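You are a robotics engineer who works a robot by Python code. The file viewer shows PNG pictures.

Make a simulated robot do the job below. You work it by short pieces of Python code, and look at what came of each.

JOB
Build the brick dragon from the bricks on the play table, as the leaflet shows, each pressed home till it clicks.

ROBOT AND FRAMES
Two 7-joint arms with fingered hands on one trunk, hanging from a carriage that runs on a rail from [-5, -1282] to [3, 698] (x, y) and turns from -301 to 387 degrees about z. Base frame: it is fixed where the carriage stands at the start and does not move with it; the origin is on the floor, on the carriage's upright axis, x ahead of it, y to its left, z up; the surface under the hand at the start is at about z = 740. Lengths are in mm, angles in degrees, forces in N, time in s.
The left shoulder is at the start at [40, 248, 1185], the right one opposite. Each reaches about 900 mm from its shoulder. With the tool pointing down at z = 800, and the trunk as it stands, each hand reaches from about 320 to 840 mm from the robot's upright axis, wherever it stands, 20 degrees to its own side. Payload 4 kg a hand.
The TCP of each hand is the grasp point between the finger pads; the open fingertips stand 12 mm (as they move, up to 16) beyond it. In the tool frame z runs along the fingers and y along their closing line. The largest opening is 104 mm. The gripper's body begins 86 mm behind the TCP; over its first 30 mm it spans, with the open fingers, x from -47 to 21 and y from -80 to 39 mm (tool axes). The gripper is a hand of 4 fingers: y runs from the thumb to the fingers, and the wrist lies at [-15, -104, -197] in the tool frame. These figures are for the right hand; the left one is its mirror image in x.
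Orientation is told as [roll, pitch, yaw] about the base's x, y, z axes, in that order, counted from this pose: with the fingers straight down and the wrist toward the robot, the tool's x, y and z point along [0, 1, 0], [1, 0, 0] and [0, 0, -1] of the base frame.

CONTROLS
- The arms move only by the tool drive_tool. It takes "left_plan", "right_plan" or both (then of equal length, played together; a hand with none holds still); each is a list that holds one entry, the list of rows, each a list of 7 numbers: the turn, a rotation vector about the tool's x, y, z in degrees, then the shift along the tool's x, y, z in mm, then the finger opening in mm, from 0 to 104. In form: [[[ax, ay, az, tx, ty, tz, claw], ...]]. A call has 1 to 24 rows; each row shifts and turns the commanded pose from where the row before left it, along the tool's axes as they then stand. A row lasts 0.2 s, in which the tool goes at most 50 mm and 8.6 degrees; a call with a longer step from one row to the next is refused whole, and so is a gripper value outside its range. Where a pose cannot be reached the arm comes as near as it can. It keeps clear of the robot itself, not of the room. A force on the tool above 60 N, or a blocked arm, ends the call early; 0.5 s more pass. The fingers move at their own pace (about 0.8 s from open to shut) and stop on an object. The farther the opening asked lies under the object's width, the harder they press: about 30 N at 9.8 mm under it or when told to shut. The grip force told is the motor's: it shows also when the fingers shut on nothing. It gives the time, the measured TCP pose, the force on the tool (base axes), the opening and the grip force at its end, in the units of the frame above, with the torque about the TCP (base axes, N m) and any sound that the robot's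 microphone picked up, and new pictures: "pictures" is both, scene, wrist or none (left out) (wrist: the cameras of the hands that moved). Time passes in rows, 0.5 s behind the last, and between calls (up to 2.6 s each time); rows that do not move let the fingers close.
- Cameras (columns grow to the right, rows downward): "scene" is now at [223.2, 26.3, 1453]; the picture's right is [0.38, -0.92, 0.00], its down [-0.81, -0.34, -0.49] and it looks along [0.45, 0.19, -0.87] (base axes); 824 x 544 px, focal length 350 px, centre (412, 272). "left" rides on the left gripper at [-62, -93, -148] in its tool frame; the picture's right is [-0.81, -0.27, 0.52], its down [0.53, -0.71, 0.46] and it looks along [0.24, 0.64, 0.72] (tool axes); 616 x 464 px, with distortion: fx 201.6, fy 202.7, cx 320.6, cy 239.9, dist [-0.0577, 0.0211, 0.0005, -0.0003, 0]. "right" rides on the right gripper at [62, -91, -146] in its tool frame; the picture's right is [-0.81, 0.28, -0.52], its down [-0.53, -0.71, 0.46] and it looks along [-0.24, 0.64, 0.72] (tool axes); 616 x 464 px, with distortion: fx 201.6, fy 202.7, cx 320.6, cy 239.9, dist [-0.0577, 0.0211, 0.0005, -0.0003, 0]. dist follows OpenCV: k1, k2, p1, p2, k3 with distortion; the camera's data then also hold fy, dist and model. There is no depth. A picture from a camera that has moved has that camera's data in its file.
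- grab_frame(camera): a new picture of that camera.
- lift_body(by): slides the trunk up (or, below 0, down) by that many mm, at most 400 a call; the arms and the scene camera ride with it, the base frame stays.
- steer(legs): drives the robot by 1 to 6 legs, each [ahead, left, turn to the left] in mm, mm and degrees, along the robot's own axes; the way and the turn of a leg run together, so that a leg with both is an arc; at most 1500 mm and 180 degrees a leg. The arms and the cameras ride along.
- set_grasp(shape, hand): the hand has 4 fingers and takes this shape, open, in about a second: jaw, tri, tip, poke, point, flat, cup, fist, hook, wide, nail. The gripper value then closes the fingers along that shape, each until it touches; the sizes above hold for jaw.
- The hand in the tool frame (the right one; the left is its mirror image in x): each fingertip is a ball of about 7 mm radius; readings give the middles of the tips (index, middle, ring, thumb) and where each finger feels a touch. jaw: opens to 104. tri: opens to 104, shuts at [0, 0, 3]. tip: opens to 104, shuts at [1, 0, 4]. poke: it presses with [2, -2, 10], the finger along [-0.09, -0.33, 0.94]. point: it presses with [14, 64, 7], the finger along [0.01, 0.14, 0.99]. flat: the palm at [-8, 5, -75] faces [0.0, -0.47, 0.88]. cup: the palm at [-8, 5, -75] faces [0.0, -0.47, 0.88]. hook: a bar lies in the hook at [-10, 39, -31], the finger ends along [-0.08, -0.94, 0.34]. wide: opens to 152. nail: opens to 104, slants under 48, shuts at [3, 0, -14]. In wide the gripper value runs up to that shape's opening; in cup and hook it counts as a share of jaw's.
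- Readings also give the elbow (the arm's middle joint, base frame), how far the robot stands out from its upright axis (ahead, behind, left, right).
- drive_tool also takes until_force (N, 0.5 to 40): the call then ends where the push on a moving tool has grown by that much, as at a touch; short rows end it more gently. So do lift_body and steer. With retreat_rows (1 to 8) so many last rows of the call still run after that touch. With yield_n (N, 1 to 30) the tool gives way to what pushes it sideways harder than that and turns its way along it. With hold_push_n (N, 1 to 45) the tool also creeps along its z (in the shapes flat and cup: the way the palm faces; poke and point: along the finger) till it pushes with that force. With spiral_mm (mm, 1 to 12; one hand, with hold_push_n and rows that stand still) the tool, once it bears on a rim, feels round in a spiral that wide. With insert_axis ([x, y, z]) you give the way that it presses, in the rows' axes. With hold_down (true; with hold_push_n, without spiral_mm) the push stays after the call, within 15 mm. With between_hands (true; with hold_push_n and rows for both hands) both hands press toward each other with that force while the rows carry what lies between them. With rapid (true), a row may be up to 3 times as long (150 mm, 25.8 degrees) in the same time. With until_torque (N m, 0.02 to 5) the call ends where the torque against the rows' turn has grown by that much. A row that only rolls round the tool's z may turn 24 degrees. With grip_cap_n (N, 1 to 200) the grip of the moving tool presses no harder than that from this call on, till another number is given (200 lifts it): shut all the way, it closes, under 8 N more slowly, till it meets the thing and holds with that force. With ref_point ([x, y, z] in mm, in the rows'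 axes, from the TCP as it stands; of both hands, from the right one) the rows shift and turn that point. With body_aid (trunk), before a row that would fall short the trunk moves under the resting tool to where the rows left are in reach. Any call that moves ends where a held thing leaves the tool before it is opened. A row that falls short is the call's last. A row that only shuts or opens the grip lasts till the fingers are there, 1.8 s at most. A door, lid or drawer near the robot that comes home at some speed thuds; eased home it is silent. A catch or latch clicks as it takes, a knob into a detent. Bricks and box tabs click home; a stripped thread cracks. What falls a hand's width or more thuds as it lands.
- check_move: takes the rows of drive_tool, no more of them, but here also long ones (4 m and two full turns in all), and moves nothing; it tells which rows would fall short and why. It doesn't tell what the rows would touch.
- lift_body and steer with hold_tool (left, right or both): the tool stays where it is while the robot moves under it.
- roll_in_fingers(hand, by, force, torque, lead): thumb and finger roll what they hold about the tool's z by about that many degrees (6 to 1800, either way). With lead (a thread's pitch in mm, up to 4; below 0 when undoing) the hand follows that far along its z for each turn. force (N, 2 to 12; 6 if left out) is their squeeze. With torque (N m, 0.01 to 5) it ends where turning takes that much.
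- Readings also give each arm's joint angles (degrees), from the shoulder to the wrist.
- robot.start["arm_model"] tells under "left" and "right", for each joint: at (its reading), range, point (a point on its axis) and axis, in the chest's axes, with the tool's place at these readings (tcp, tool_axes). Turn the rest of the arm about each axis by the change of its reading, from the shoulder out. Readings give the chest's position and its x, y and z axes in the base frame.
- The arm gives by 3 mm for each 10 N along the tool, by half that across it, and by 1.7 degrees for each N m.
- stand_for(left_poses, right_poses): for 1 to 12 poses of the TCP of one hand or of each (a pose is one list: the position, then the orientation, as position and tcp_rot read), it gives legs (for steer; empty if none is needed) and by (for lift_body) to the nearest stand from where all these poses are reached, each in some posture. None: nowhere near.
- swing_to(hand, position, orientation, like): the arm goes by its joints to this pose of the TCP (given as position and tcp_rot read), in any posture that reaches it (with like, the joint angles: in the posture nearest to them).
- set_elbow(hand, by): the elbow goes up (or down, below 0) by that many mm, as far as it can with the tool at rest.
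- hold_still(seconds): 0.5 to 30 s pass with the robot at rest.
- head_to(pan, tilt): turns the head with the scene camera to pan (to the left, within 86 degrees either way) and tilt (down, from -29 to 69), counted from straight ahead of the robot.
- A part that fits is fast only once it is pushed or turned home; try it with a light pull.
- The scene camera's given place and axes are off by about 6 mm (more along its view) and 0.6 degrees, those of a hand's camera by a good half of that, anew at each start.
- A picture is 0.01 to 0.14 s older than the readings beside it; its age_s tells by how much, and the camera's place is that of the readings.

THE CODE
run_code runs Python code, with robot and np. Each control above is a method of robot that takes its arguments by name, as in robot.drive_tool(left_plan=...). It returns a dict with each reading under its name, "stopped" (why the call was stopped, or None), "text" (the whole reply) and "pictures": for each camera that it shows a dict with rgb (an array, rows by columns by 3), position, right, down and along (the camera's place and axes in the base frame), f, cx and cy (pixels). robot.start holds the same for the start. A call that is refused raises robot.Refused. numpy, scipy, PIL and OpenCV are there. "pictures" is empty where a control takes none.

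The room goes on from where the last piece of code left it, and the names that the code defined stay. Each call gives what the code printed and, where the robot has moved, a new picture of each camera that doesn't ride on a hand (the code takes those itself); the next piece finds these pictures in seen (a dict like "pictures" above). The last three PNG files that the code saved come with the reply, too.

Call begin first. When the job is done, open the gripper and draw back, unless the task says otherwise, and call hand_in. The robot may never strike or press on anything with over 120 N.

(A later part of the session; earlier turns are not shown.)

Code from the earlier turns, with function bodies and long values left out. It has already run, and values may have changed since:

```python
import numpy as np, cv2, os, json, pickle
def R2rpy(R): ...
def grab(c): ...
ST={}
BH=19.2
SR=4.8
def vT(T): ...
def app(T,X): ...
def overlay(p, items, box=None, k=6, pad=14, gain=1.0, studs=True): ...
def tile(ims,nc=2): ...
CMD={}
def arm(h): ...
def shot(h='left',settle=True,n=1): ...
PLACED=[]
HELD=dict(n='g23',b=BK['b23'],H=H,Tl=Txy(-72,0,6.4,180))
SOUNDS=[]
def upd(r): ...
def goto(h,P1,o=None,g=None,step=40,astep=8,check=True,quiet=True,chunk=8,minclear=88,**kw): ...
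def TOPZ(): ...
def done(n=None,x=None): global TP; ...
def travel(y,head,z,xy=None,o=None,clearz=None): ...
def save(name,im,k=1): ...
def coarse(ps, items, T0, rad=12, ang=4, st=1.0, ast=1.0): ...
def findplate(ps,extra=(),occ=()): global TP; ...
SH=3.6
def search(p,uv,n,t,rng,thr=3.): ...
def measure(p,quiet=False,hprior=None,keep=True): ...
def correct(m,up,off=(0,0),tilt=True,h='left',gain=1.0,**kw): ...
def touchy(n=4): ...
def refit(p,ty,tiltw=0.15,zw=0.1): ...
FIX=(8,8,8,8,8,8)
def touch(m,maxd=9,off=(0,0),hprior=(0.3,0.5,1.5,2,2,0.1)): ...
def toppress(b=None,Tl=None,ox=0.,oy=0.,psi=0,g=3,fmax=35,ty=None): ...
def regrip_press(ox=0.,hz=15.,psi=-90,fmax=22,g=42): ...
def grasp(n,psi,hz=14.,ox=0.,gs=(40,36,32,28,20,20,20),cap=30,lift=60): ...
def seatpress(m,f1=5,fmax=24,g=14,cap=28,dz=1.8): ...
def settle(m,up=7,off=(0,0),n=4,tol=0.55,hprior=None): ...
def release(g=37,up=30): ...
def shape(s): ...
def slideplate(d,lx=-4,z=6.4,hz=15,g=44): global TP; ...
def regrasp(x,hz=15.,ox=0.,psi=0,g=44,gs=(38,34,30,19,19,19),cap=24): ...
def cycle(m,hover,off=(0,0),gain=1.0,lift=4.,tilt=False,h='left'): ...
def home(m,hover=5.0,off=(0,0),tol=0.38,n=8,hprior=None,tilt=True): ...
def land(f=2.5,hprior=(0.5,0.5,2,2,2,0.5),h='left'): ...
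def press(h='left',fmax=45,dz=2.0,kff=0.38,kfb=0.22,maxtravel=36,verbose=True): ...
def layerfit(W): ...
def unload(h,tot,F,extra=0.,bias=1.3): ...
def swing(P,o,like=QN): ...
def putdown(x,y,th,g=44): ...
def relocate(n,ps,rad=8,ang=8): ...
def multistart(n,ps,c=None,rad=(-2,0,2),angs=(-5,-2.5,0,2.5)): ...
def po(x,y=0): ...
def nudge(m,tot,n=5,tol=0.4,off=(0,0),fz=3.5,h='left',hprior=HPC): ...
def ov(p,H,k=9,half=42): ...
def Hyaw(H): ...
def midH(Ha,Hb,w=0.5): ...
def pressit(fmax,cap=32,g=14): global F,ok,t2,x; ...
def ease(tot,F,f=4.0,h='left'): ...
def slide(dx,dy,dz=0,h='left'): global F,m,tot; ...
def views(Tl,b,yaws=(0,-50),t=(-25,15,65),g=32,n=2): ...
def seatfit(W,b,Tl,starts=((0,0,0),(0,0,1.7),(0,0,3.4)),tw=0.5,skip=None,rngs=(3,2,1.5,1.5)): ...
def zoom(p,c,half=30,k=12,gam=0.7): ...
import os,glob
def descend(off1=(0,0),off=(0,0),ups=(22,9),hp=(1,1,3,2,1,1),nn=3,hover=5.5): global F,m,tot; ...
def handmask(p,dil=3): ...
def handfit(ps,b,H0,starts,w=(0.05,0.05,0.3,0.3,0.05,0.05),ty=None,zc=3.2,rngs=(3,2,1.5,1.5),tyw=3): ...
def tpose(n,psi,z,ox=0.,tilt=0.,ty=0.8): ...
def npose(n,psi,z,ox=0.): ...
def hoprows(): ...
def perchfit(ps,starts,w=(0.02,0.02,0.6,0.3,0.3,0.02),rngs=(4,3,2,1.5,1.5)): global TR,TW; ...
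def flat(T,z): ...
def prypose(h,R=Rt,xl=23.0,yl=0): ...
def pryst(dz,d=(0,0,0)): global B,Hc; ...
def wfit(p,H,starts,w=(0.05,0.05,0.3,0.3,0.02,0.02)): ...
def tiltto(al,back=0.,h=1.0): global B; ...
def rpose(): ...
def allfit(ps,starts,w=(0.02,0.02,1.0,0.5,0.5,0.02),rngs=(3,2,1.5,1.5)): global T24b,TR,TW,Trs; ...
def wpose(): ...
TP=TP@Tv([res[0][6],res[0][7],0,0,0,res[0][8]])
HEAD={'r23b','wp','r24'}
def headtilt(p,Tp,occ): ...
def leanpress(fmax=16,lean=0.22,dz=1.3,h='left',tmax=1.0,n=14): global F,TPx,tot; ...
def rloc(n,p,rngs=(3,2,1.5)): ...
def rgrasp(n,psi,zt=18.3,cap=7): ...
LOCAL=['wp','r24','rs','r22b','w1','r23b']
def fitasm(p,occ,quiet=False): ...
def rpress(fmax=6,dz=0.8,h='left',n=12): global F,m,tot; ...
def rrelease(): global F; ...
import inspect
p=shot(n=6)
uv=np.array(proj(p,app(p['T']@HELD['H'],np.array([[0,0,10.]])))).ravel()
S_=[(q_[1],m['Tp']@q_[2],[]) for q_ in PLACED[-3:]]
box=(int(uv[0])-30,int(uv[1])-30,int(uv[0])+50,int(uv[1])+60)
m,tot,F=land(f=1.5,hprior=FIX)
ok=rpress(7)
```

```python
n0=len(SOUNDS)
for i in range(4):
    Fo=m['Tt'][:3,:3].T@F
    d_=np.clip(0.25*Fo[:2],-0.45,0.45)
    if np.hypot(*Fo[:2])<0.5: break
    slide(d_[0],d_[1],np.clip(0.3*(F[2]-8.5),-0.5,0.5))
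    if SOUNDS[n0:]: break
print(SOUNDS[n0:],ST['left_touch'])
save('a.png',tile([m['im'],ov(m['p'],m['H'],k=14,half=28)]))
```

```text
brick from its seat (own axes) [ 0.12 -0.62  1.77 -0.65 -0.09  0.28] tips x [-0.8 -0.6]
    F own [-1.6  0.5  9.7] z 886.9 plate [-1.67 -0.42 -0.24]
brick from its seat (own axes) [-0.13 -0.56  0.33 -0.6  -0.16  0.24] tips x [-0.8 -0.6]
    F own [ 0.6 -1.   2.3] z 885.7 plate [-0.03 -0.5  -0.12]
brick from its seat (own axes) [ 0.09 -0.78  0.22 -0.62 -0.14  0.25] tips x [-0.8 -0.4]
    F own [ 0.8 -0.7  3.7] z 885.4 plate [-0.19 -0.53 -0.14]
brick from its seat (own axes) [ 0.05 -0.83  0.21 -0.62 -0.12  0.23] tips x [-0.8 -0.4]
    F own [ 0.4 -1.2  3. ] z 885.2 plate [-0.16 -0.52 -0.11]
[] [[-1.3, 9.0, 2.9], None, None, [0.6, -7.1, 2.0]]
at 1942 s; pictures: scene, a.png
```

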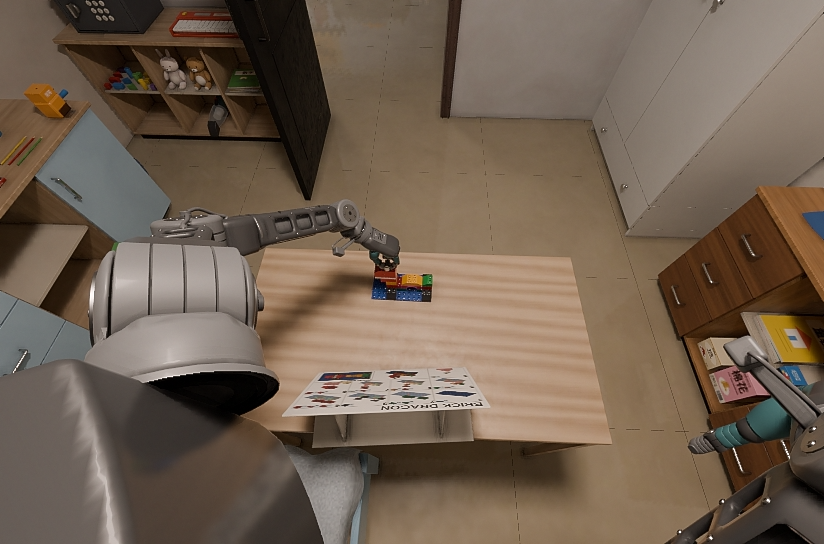

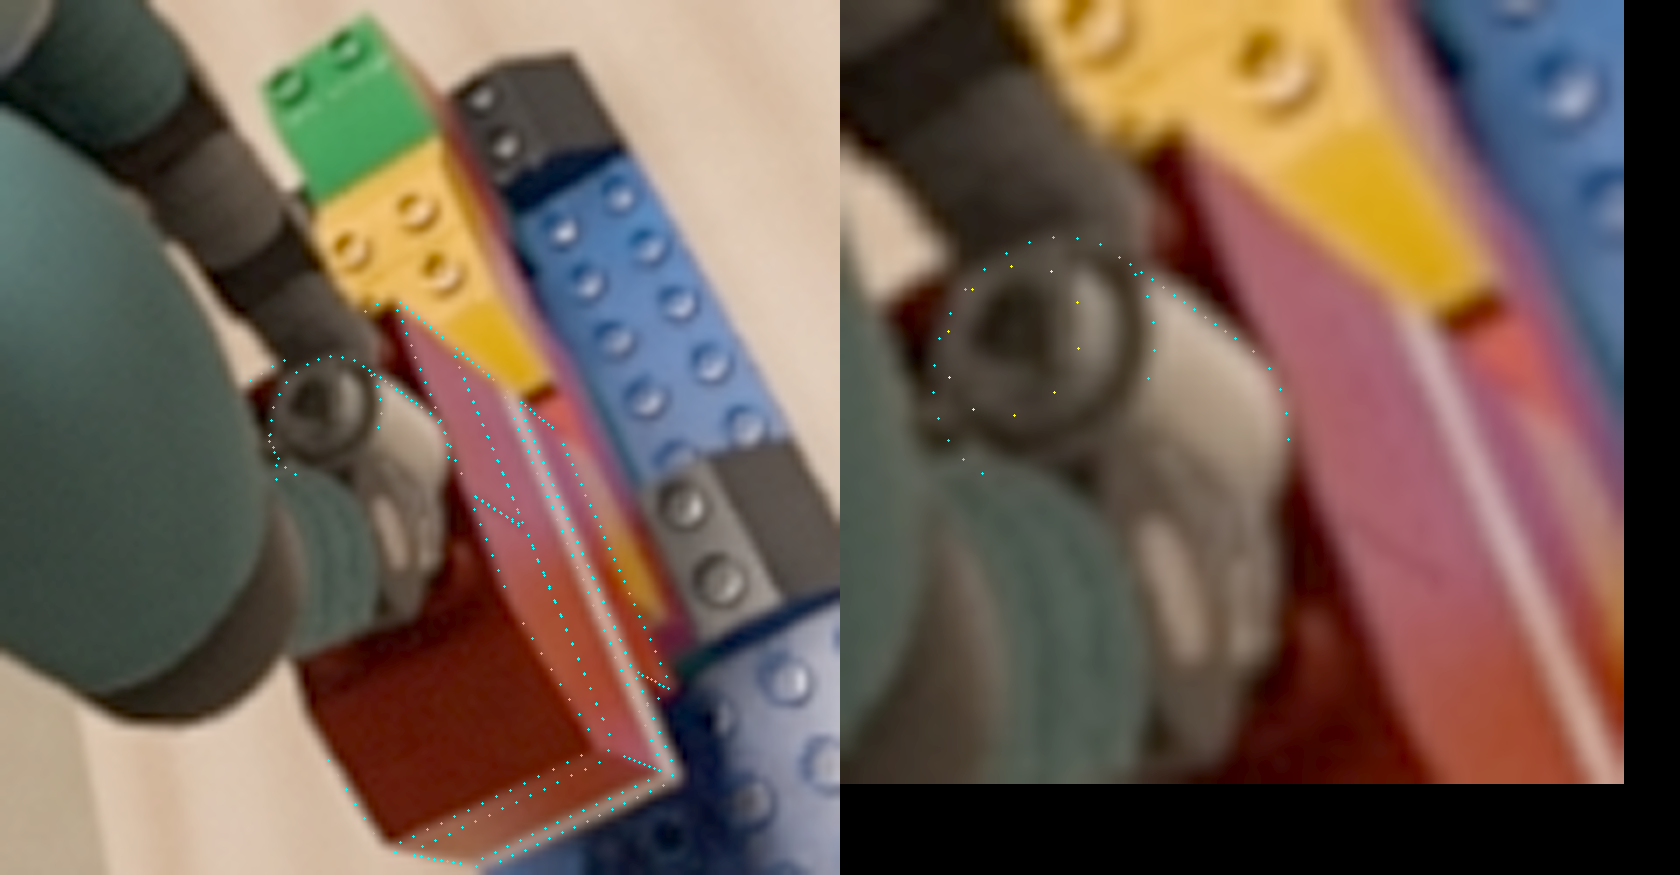

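```python
ok=rpress(9,dz=0.7)
print(ok)
```

```text
F own [ 1.  -0.   3.8] sunk -0.8 brick from its seat (own axes) [ 0.19 -0.9  -0.29 -0.59 -0.8   0.22] tips x [-0.8 -0.4]
  F own [0.7 0.6 4.7] sunk 0.2 brick from its seat (own axes) [ 0.21 -1.05 -0.97 -0.54 -0.91  0.26] tips x [-0.8 -0.4]
  F own [ 0.8 -0.2  4.2] sunk 0.3 brick from its seat (own axes) [ 0.28 -0.92 -1.06 -0.62 -0.65  0.23] tips x [-0.8 -0.4]
  F own [ 0.2 -0.2  4.3] sunk 0.3 brick from its seat (own axes) [ 0.36 -0.94 -1.1  -0.62 -0.59  0.23] tips x [-0.8 -0.4]
  F own [0.7 1.1 6.3] sunk 0.7   ** SOUND 1948.3 heard: click
brick from its seat (own axes) [ 0.59 -1.2  -1.51 -0.59 -0.38  0.19] tips x [-0.8 -0.4]
[(1948.3, 'heard: click')] [[-1.2, 8.0, 3.0], None, None, [0.7, -6.5, 1.9]]
True
at 1948 s; pictures: scene, a.png
```

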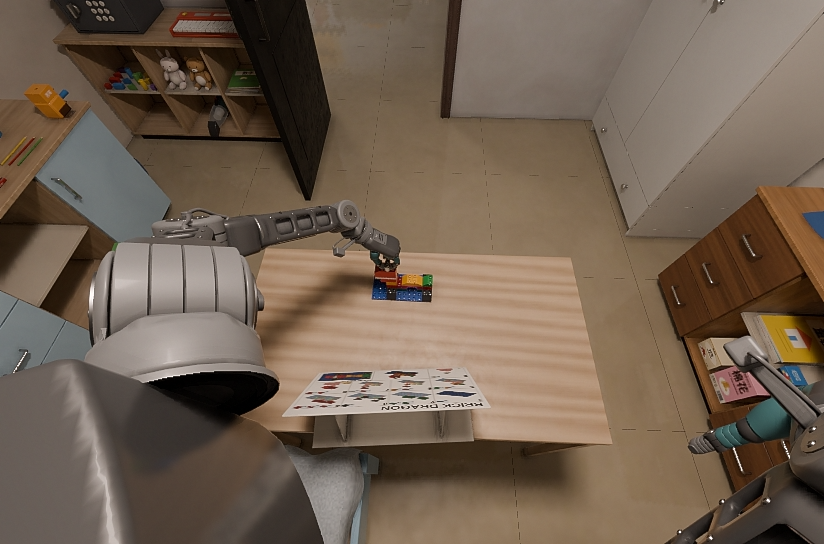

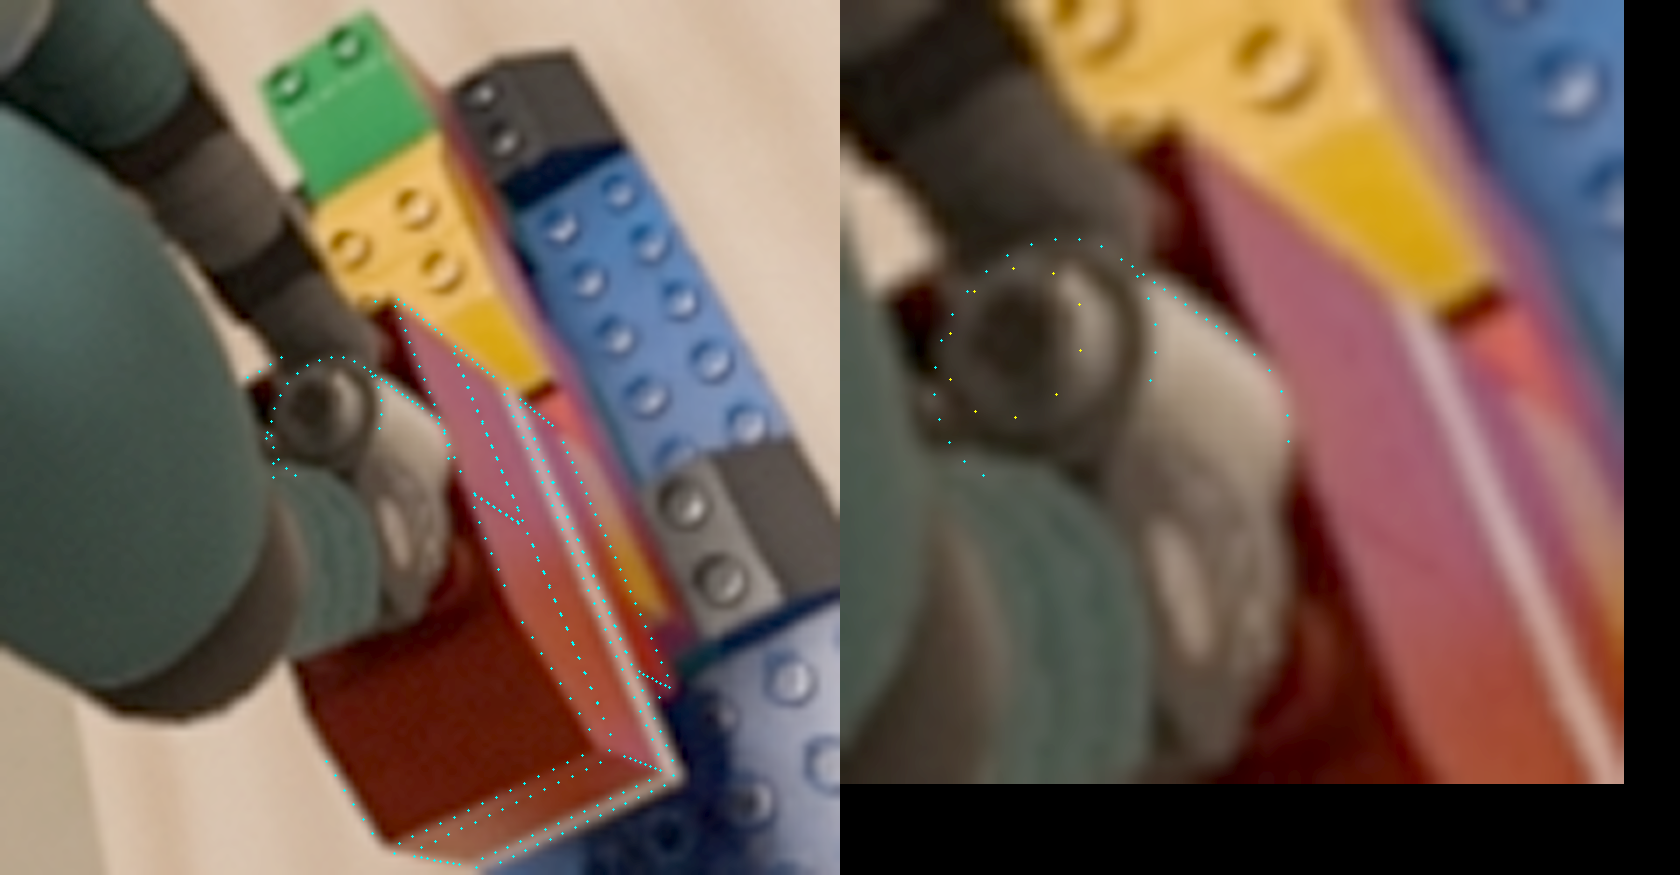

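```python
rrelease(); done()
W=views(HELD['Tl'],HELD['b'],yaws=(-90,-40),g=30); findplate(W); seatfit(W,HELD['b'],HELD['Tl'],skip=len(PLACED)-1)
c_=app(TP,np.array([[45,0,115.]]))[0]
save('a.png',tile([zoom(w_,c_,55,7) for w_ in W]))
print(len(PLACED),len(SOUNDS),vT(TP))
```

```text
ease [0.4 0.3 4.5]
  ease [ 0.7 -1.1  2.2]
  ease [ 0.5 -1.   3. ]
  open [0.2, -0.7, 1.0] None
placed 20 plate [661.66 389.73  88.89]
plate moved [ 0.19  0.69 -0.05] now [660.97 389.94  88.84] 0.31 0.71
(0, 0, 0) -> [   -0.      -0.17    -0.45     0.      -0.01 -1098.57] sd [0.24 0.25 0.65 1.4  1.4  2.3 ] plate [-0.17  0.01  0.06] 0.26 0.71 2757
(0, 0, 1.7) -> [ -0.16  -0.13  -0.21  -0.04  -0.04 428.91] sd [0.27 0.27 0.69 1.39 1.38 2.16] plate [-0.18  0.01  0.05] 0.26 0.72 2748
(0, 0, 3.4) -> [ -0.04  -0.17  -0.53  -0.    -0.   395.12] sd [0.29 0.28 0.76 1.4  1.4  2.12] plate [-0.18  0.01  0.05] 0.27 0.71 2746
20 20 [660.97 389.94 739.6    0.     0.    88.84]
at 1958 s; pictures: scene, a.png
```

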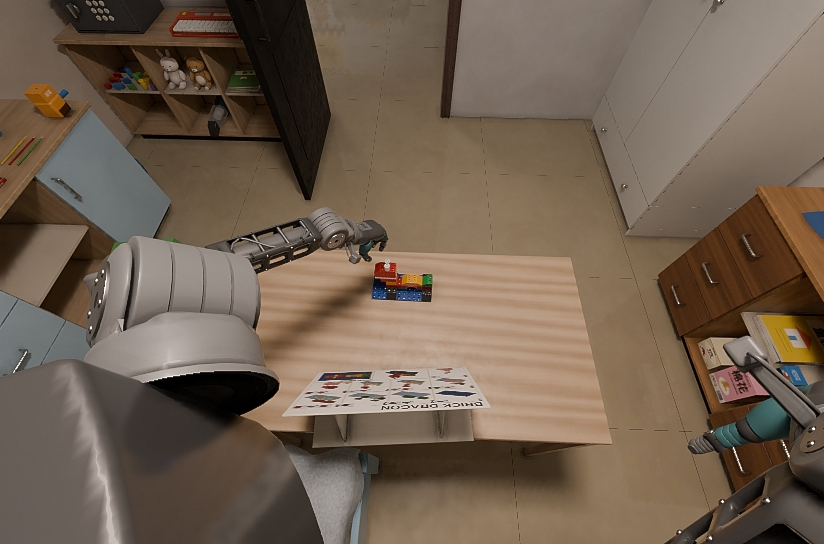

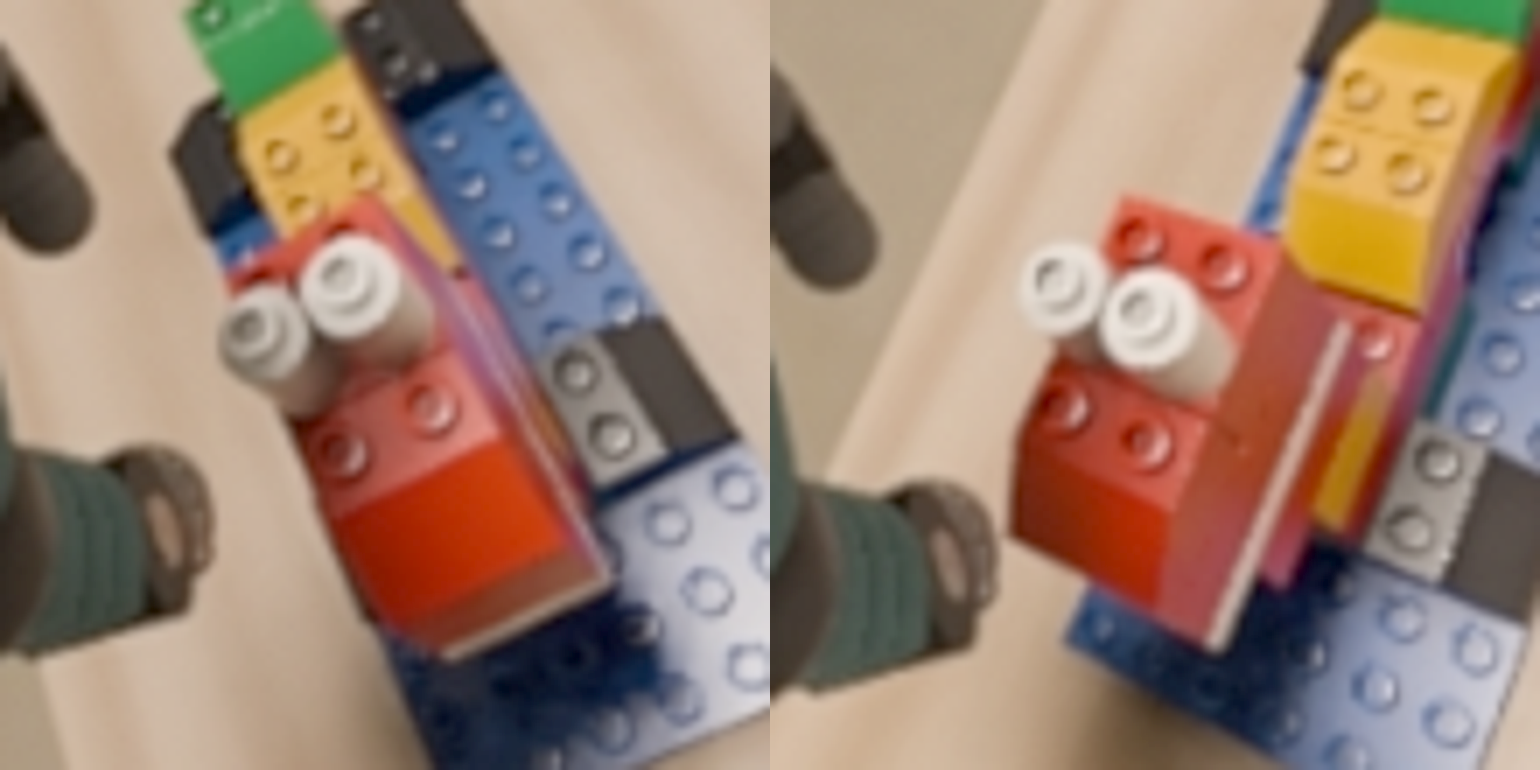

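View /workdir/runs/start0/leaf0.png

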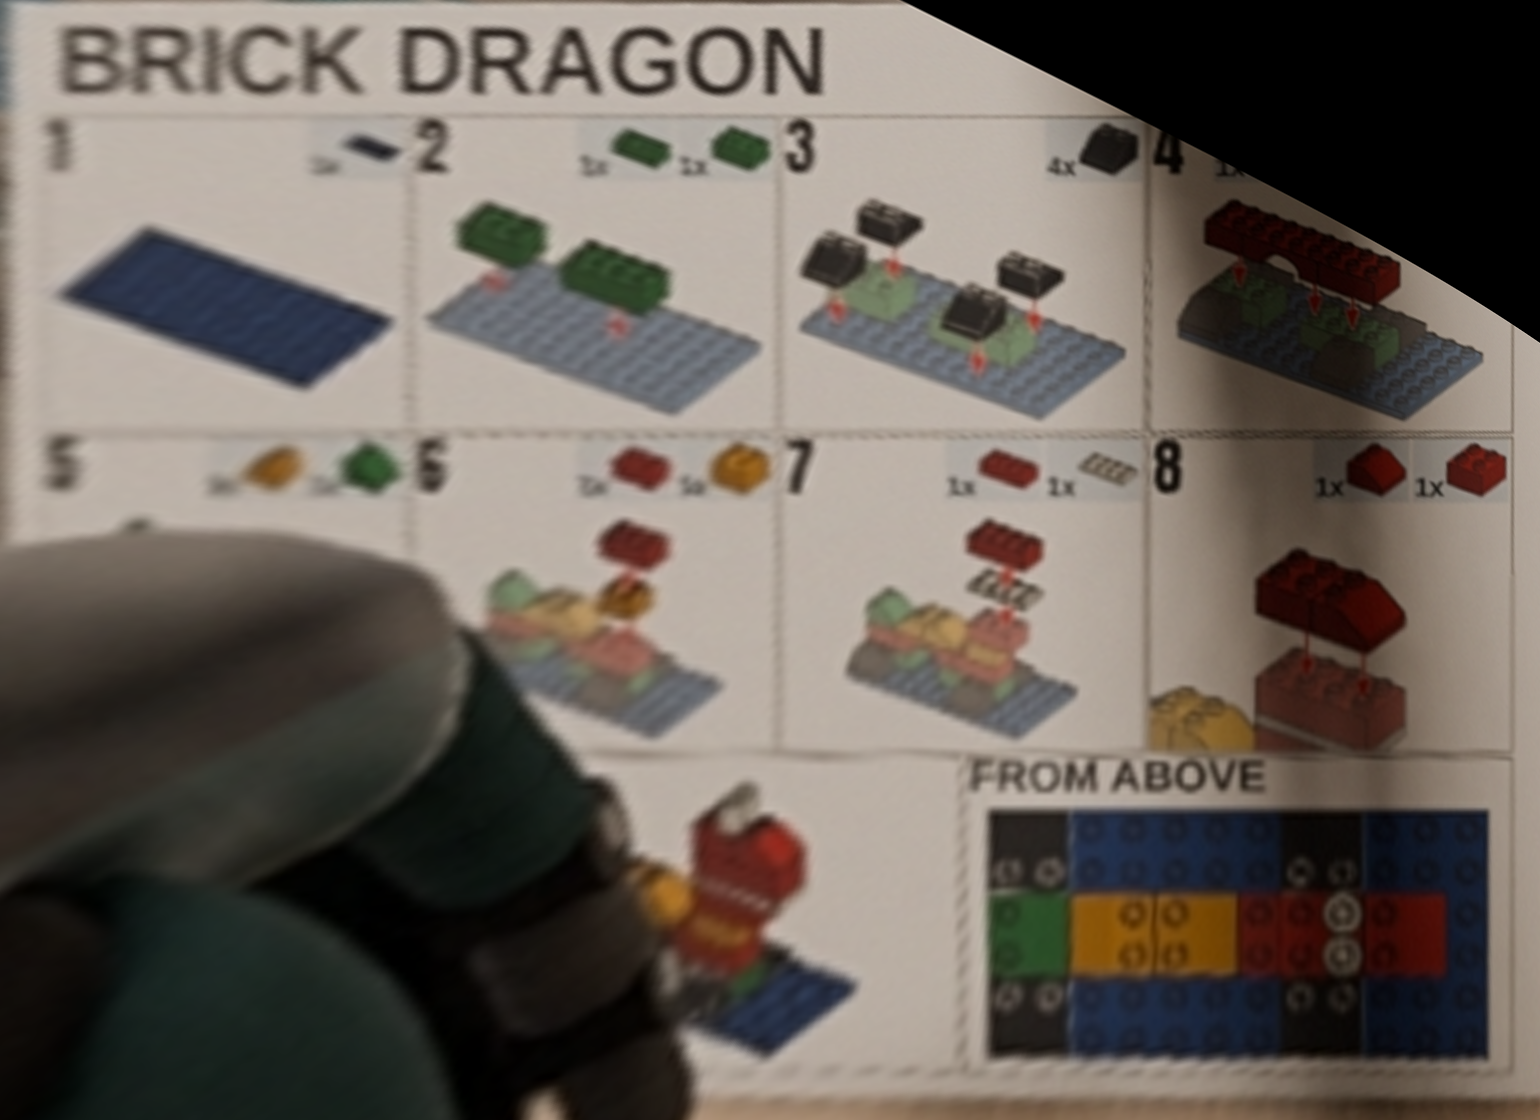

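View /workdir/runs/start0/leaf2.png

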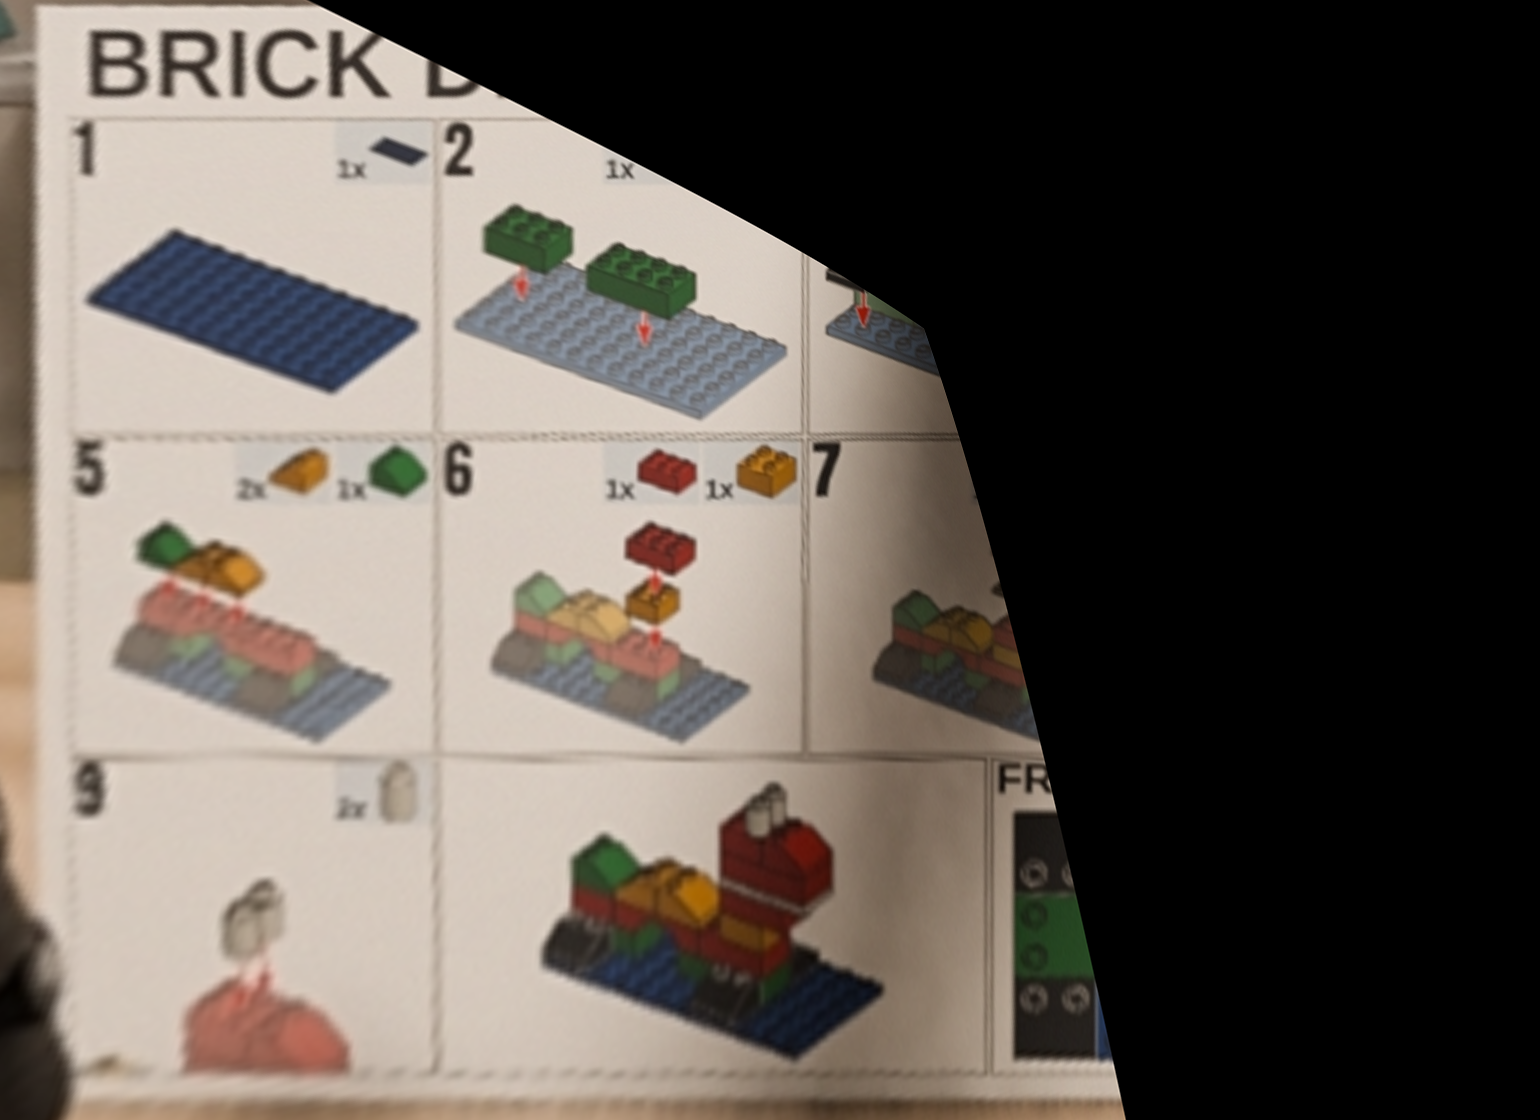

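```python
for q_ in PLACED: print(q_[0],vT(q_[2]))
print(SOUNDS)
arm('left')
print(os.listdir('.'))
```

```text
g23 [-72.    0.    6.4   0.    0.  180. ]
g24 [16.   0.   6.4  0.   0.   0. ]
kc [-80.   32.    6.4   0.    0.   90. ]
kd [32.  32.   6.4  0.   0.  90. ]
ka [-80.  -32.    6.4   0.    0.  -90. ]
kb [ 32.  -32.    6.4   0.    0.  -90. ]
r23a [ 24.    0.   25.6   0.    0.  180. ]
arch [-32.    0.   25.6   0.    0.    0. ]
r22a [-80.    0.   25.6   0.    0.  180. ]
gs [-80.    0.   44.8   0.    0.    0. ]
ya [-16.    0.   44.8   0.    0.    0. ]
yb [-48.    0.   44.8   0.    0.  180. ]
y22 [32.   0.  44.8  0.   0.   0. ]
r23b [40.  0. 64.  0.  0.  0.]
wp [48.   0.  83.2  0.   0.   0. ]
r24 [48.   0.  89.6  0.   0.   0. ]
rs [ 64.    0.  108.8   0.    0.    0. ]
r22b [ 32.    0.  108.8   0.    0.    0. ]
w1 [ 40.  -8. 128.   0.   0. -90.]
w2 [ 40.   8. 128.   0.   0. -90.]
[(157.4, 'heard: click'), (244.1, 'heard: click'), (344.8, 'heard: click'), (387.7, 'heard: click'), (432.7, 'heard: click'), (486.5, 'heard: click'), (663.6, 'heard: click'), (769.2, 'heard: click'), (867.4, 'heard: click'), (934.1, 'heard: click'), (994.2, 'heard: click'), (1058.7, 'heard: click'), (1114.2, 'heard: click'), (1174.9, 'heard: click'), (1579.6, 'heard: click'), (1660.4, 'heard: click'), (1722.4, 'heard: click'), (1782.9, 'heard: click'), (1843.4, 'heard: click'), (1948.3, 'heard: click')]
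  q [-45.4, 31.9, 29.6, 98.4, 39.3, -33.2, 10.7] elbow [ 356.  762. 1281.] leaflet 326 span 489
['leaf2.png', 'now.json', 'lib13.py', '.link', 'lib9.py', 'lib3.py', 'leaf.png', '.new', 'lib12.py', 'a.png', 'leaf1.png', 'top.png', 'lib4.py', '.mark', 'lib8.py', 'c.png', 'scene.png', 'lib11.py', '.shown', 'lib10.py', 'lib6.py', 'lib15.py', 'lib.py', 'leaf0.png', 'lib14.py', 'lib2.py', 'printed.txt', 'leaf3.png', 'lib5.py', 'left.png', 'lib7.py', 'pics', 'lib16.py', 'b.png', 'right.png']
at 1958 s; pictures: none, as the robot has not moved
```

```python
P,R=CMD['left']; print(P,R2rpy(R))
goto('left',[P[0],P[1],965],None,g=60)
Vs=[]
for yaw_,Pw in ((-40,[615,490,950]),(-15,[600,440,950])):
    goto('left',Pw,[0,0,yaw_]); arm('left'); Vs.append(shot(n=4))
c_=app(TP,np.array([[0,0,60.]]))[0]
save('a.png',tile([zoom(w_,c_,100,4) for w_ in Vs]))
t_,_,info=headtilt(Vs[1],TP,[]);print('head tilt',t_,info['med'],info['inl'])
print(SOUNDS[20:])
```

```text
[659.55 459.15 942.33] [ -0.03   0.03 -41.1 ]
  q [-52.1, 24.4, 32.4, 106.8, 34.8, -32.8, 12.0] elbow [ 309.  787. 1290.] leaflet 307 span 453
  q [-37.1, 10.0, 29.6, 112.4, 1.9, -52.4, 40.3] elbow [ 252.  719. 1219.] leaflet 226 span 428
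head tilt 0.8723929041273918 0.22 0.81
[]
at 1961 s; pictures: scene, a.png
```

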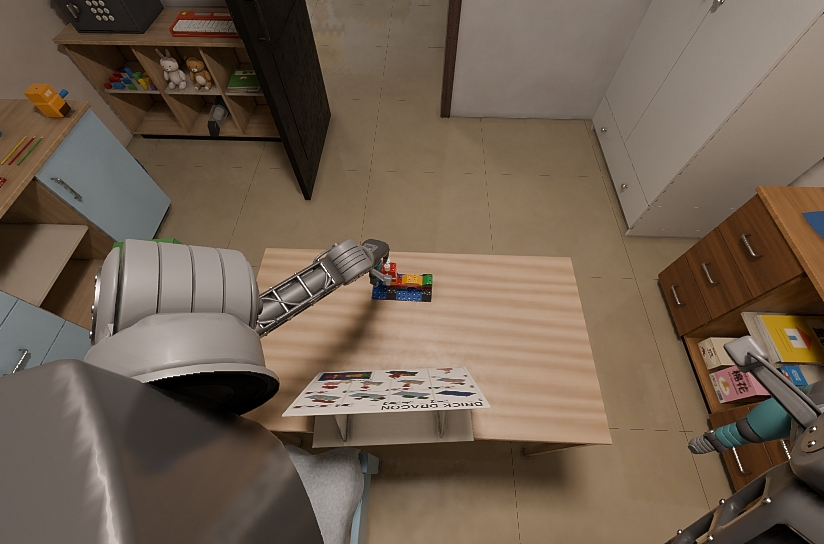

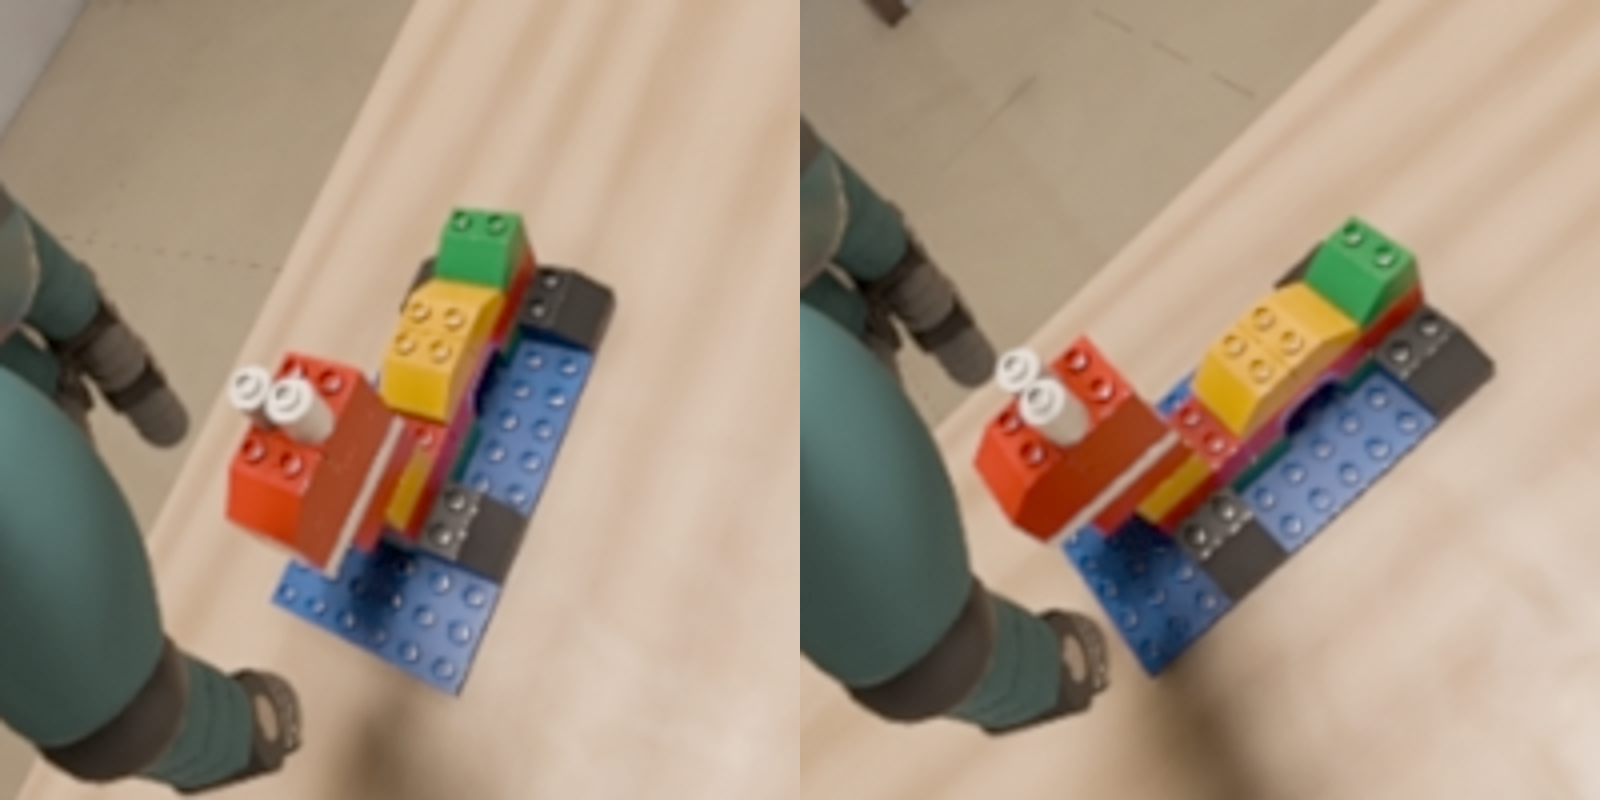

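```python
goto('left',[565,440,950],[0,0,-20],g=20,minclear=130); arm('left')
goto('left',[565,440,870],None,minclear=130,step=25); arm('left')
goto('left',[565,440,820],None,minclear=130,step=20); arm('left')
V3=shot(n=5)
c_=app(TP,np.array([[0,0,65.]]))[0]
save('a.png',zoom(V3,c_,130,5))
HEAD0=set(HEAD); HEAD.update({'rs','r22b','w1','w2'})
for v_ in Vs+[V3]+W:
    t_,_,info=headtilt(v_,TP,[]);print('head tilt %.2f'%t_,info['med'],info['inl'])
```

```text
q [-43.7, 11.6, 25.5, 116.5, 1.4, -49.1, 42.6] elbow [ 248.  748. 1241.] leaflet 235 span 409
  q [-38.2, 12.4, 20.5, 100.5, -4.8, -38.4, 47.7] elbow [ 259.  725. 1224.] leaflet 202 span 480
  elbow raised, worst was 127
  q [-36.5, 36.7, -4.5, 89.5, -17.3, -37.7, 91.0] elbow [ 378.  727. 1259.] leaflet 193 span 524
head tilt -0.07 0.25 0.8
head tilt 0.07 0.22 0.83
head tilt 0.09 0.26 0.74
head tilt 0.34 0.37 0.62
head tilt 0.04 0.2 0.79
at 1966 s; pictures: scene, a.png
```

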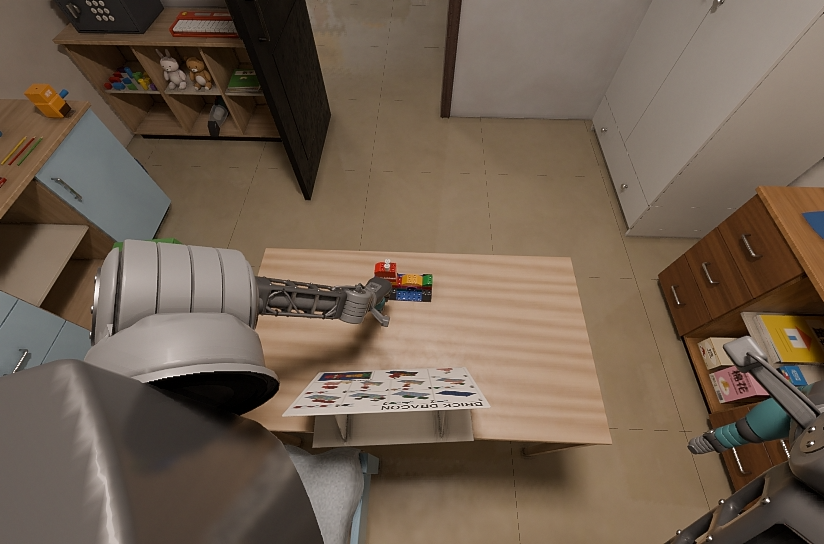

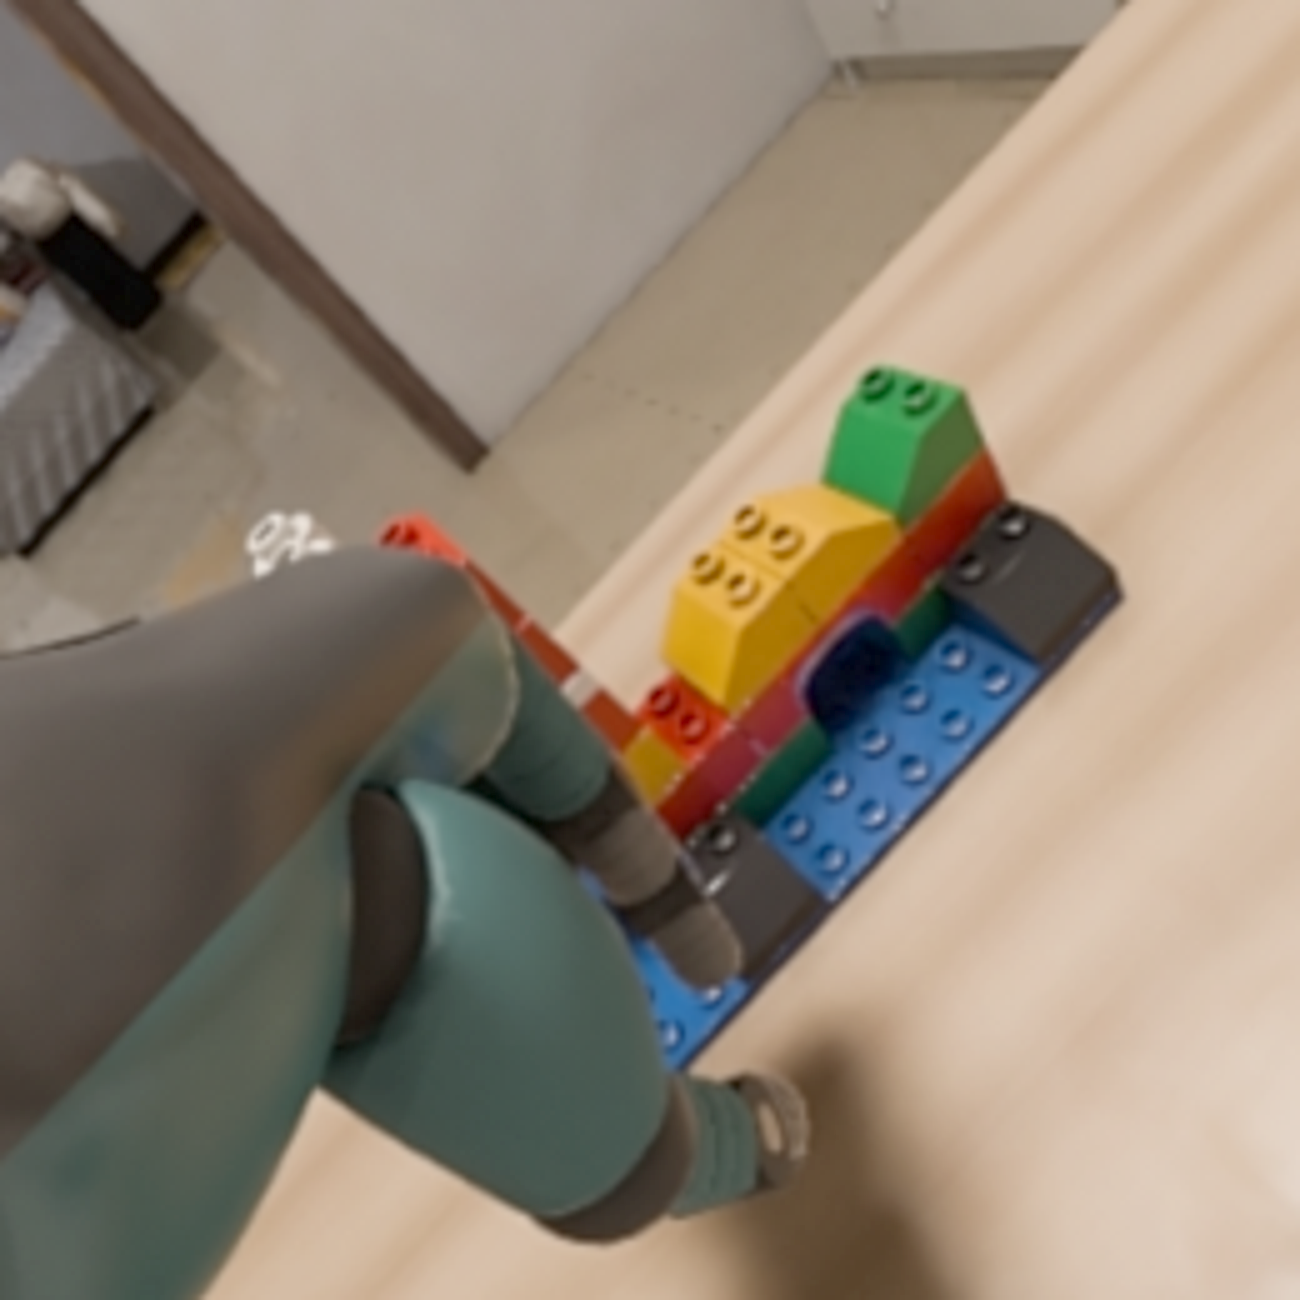

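```python
goto('left',[565,450,980],None,minclear=120,step=25); arm('left')
goto('left',[600,560,1020],[0,0,-40],g=60,minclear=120); arm('left')
V4=shot(n=4); findplate([V4])
goto('left',[590,680,1100],None,g=100,minclear=120); arm('left')
r=upd(robot.hold_still(seconds=2))
print(r['left_position'],r['right_position'],r['left_gripper_width'],r['right_gripper_width'],r['left_wrist_force'],SOUNDS[20:])
Sf=grab('scene')
c_=app(TP,np.array([[0,0,65.]]))[0]
save('a.png',tile([zoom(V4,c_,80,5),zoom(Sf,c_,50,8)]))
```

```text
q [-63.1, 46.0, 18.1, 121.5, -1.4, -50.5, 85.9] elbow [ 404.  792. 1363.] leaflet 273 span 385
  q [-66.6, 18.1, 45.8, 117.5, 51.9, -34.6, -0.5] elbow [ 264.  830. 1346.] leaflet 335 span 404
plate moved [ 0.52 -0.74  0.06] now [661.72 390.45  88.9 ] 0.25 0.75
  q [-65.3, 1.3, 68.6, 118.8, 77.2, -52.5, -32.1] elbow [ 175.  818. 1342.] leaflet 374 span 398
[589.6, 676.2, 1100.0] [191.3, -13.5, 1350.8] 98.0 103.7 [-1.4, 0.6, -0.1] []
at 1973 s; pictures: scene, a.png
```

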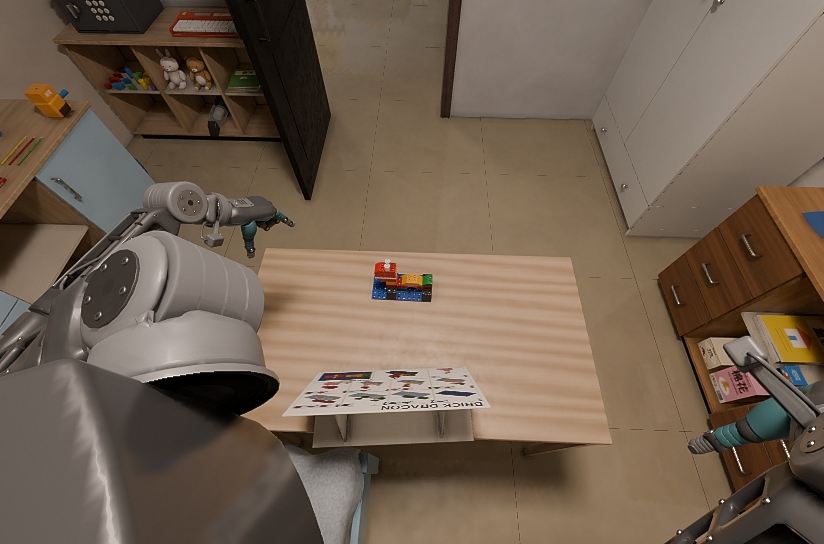

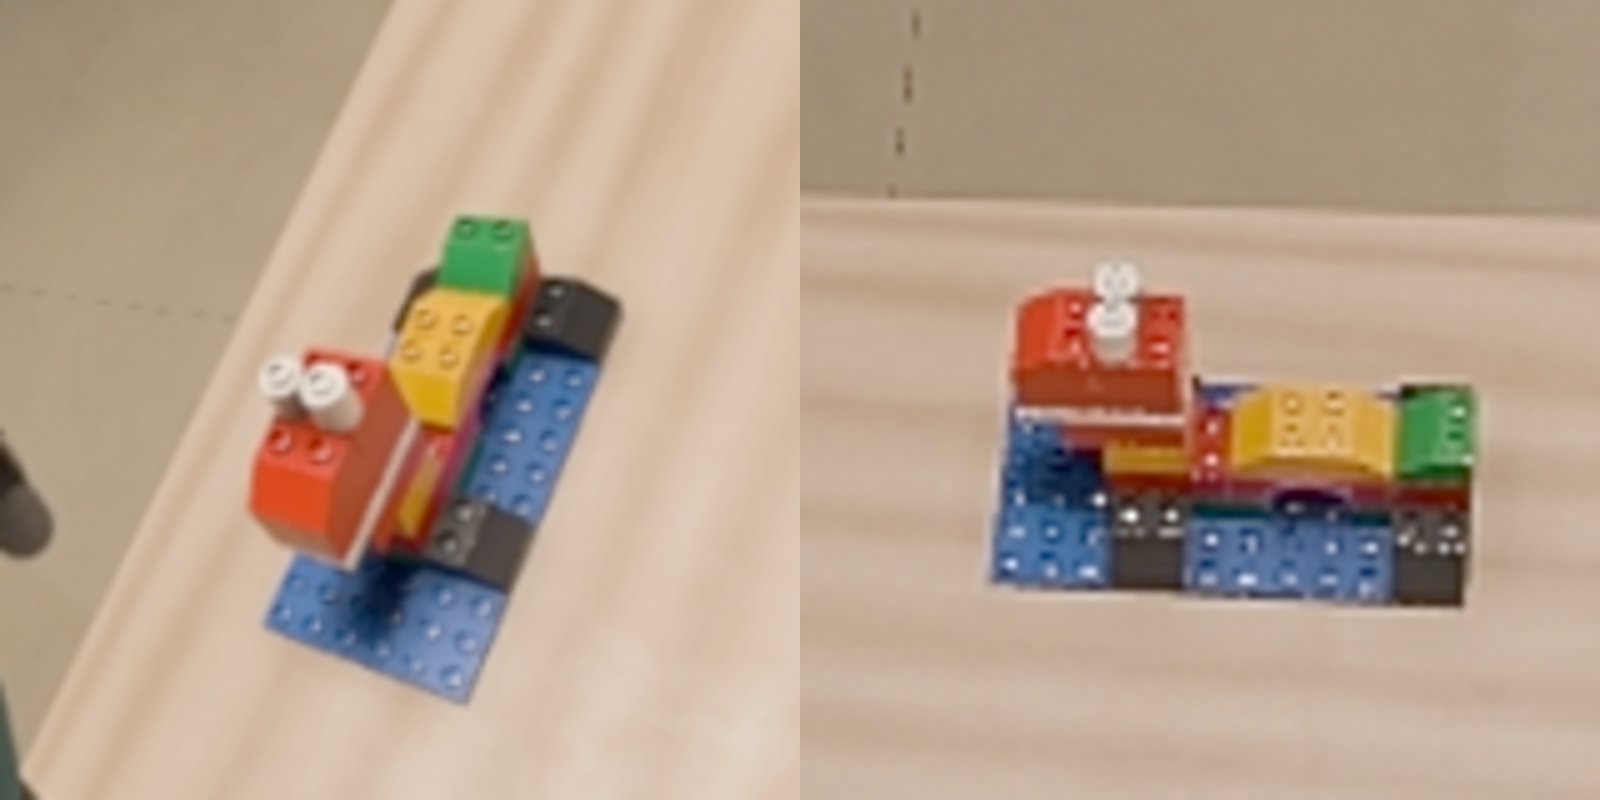

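Request:
hand_in()

```text
Handed in.
```

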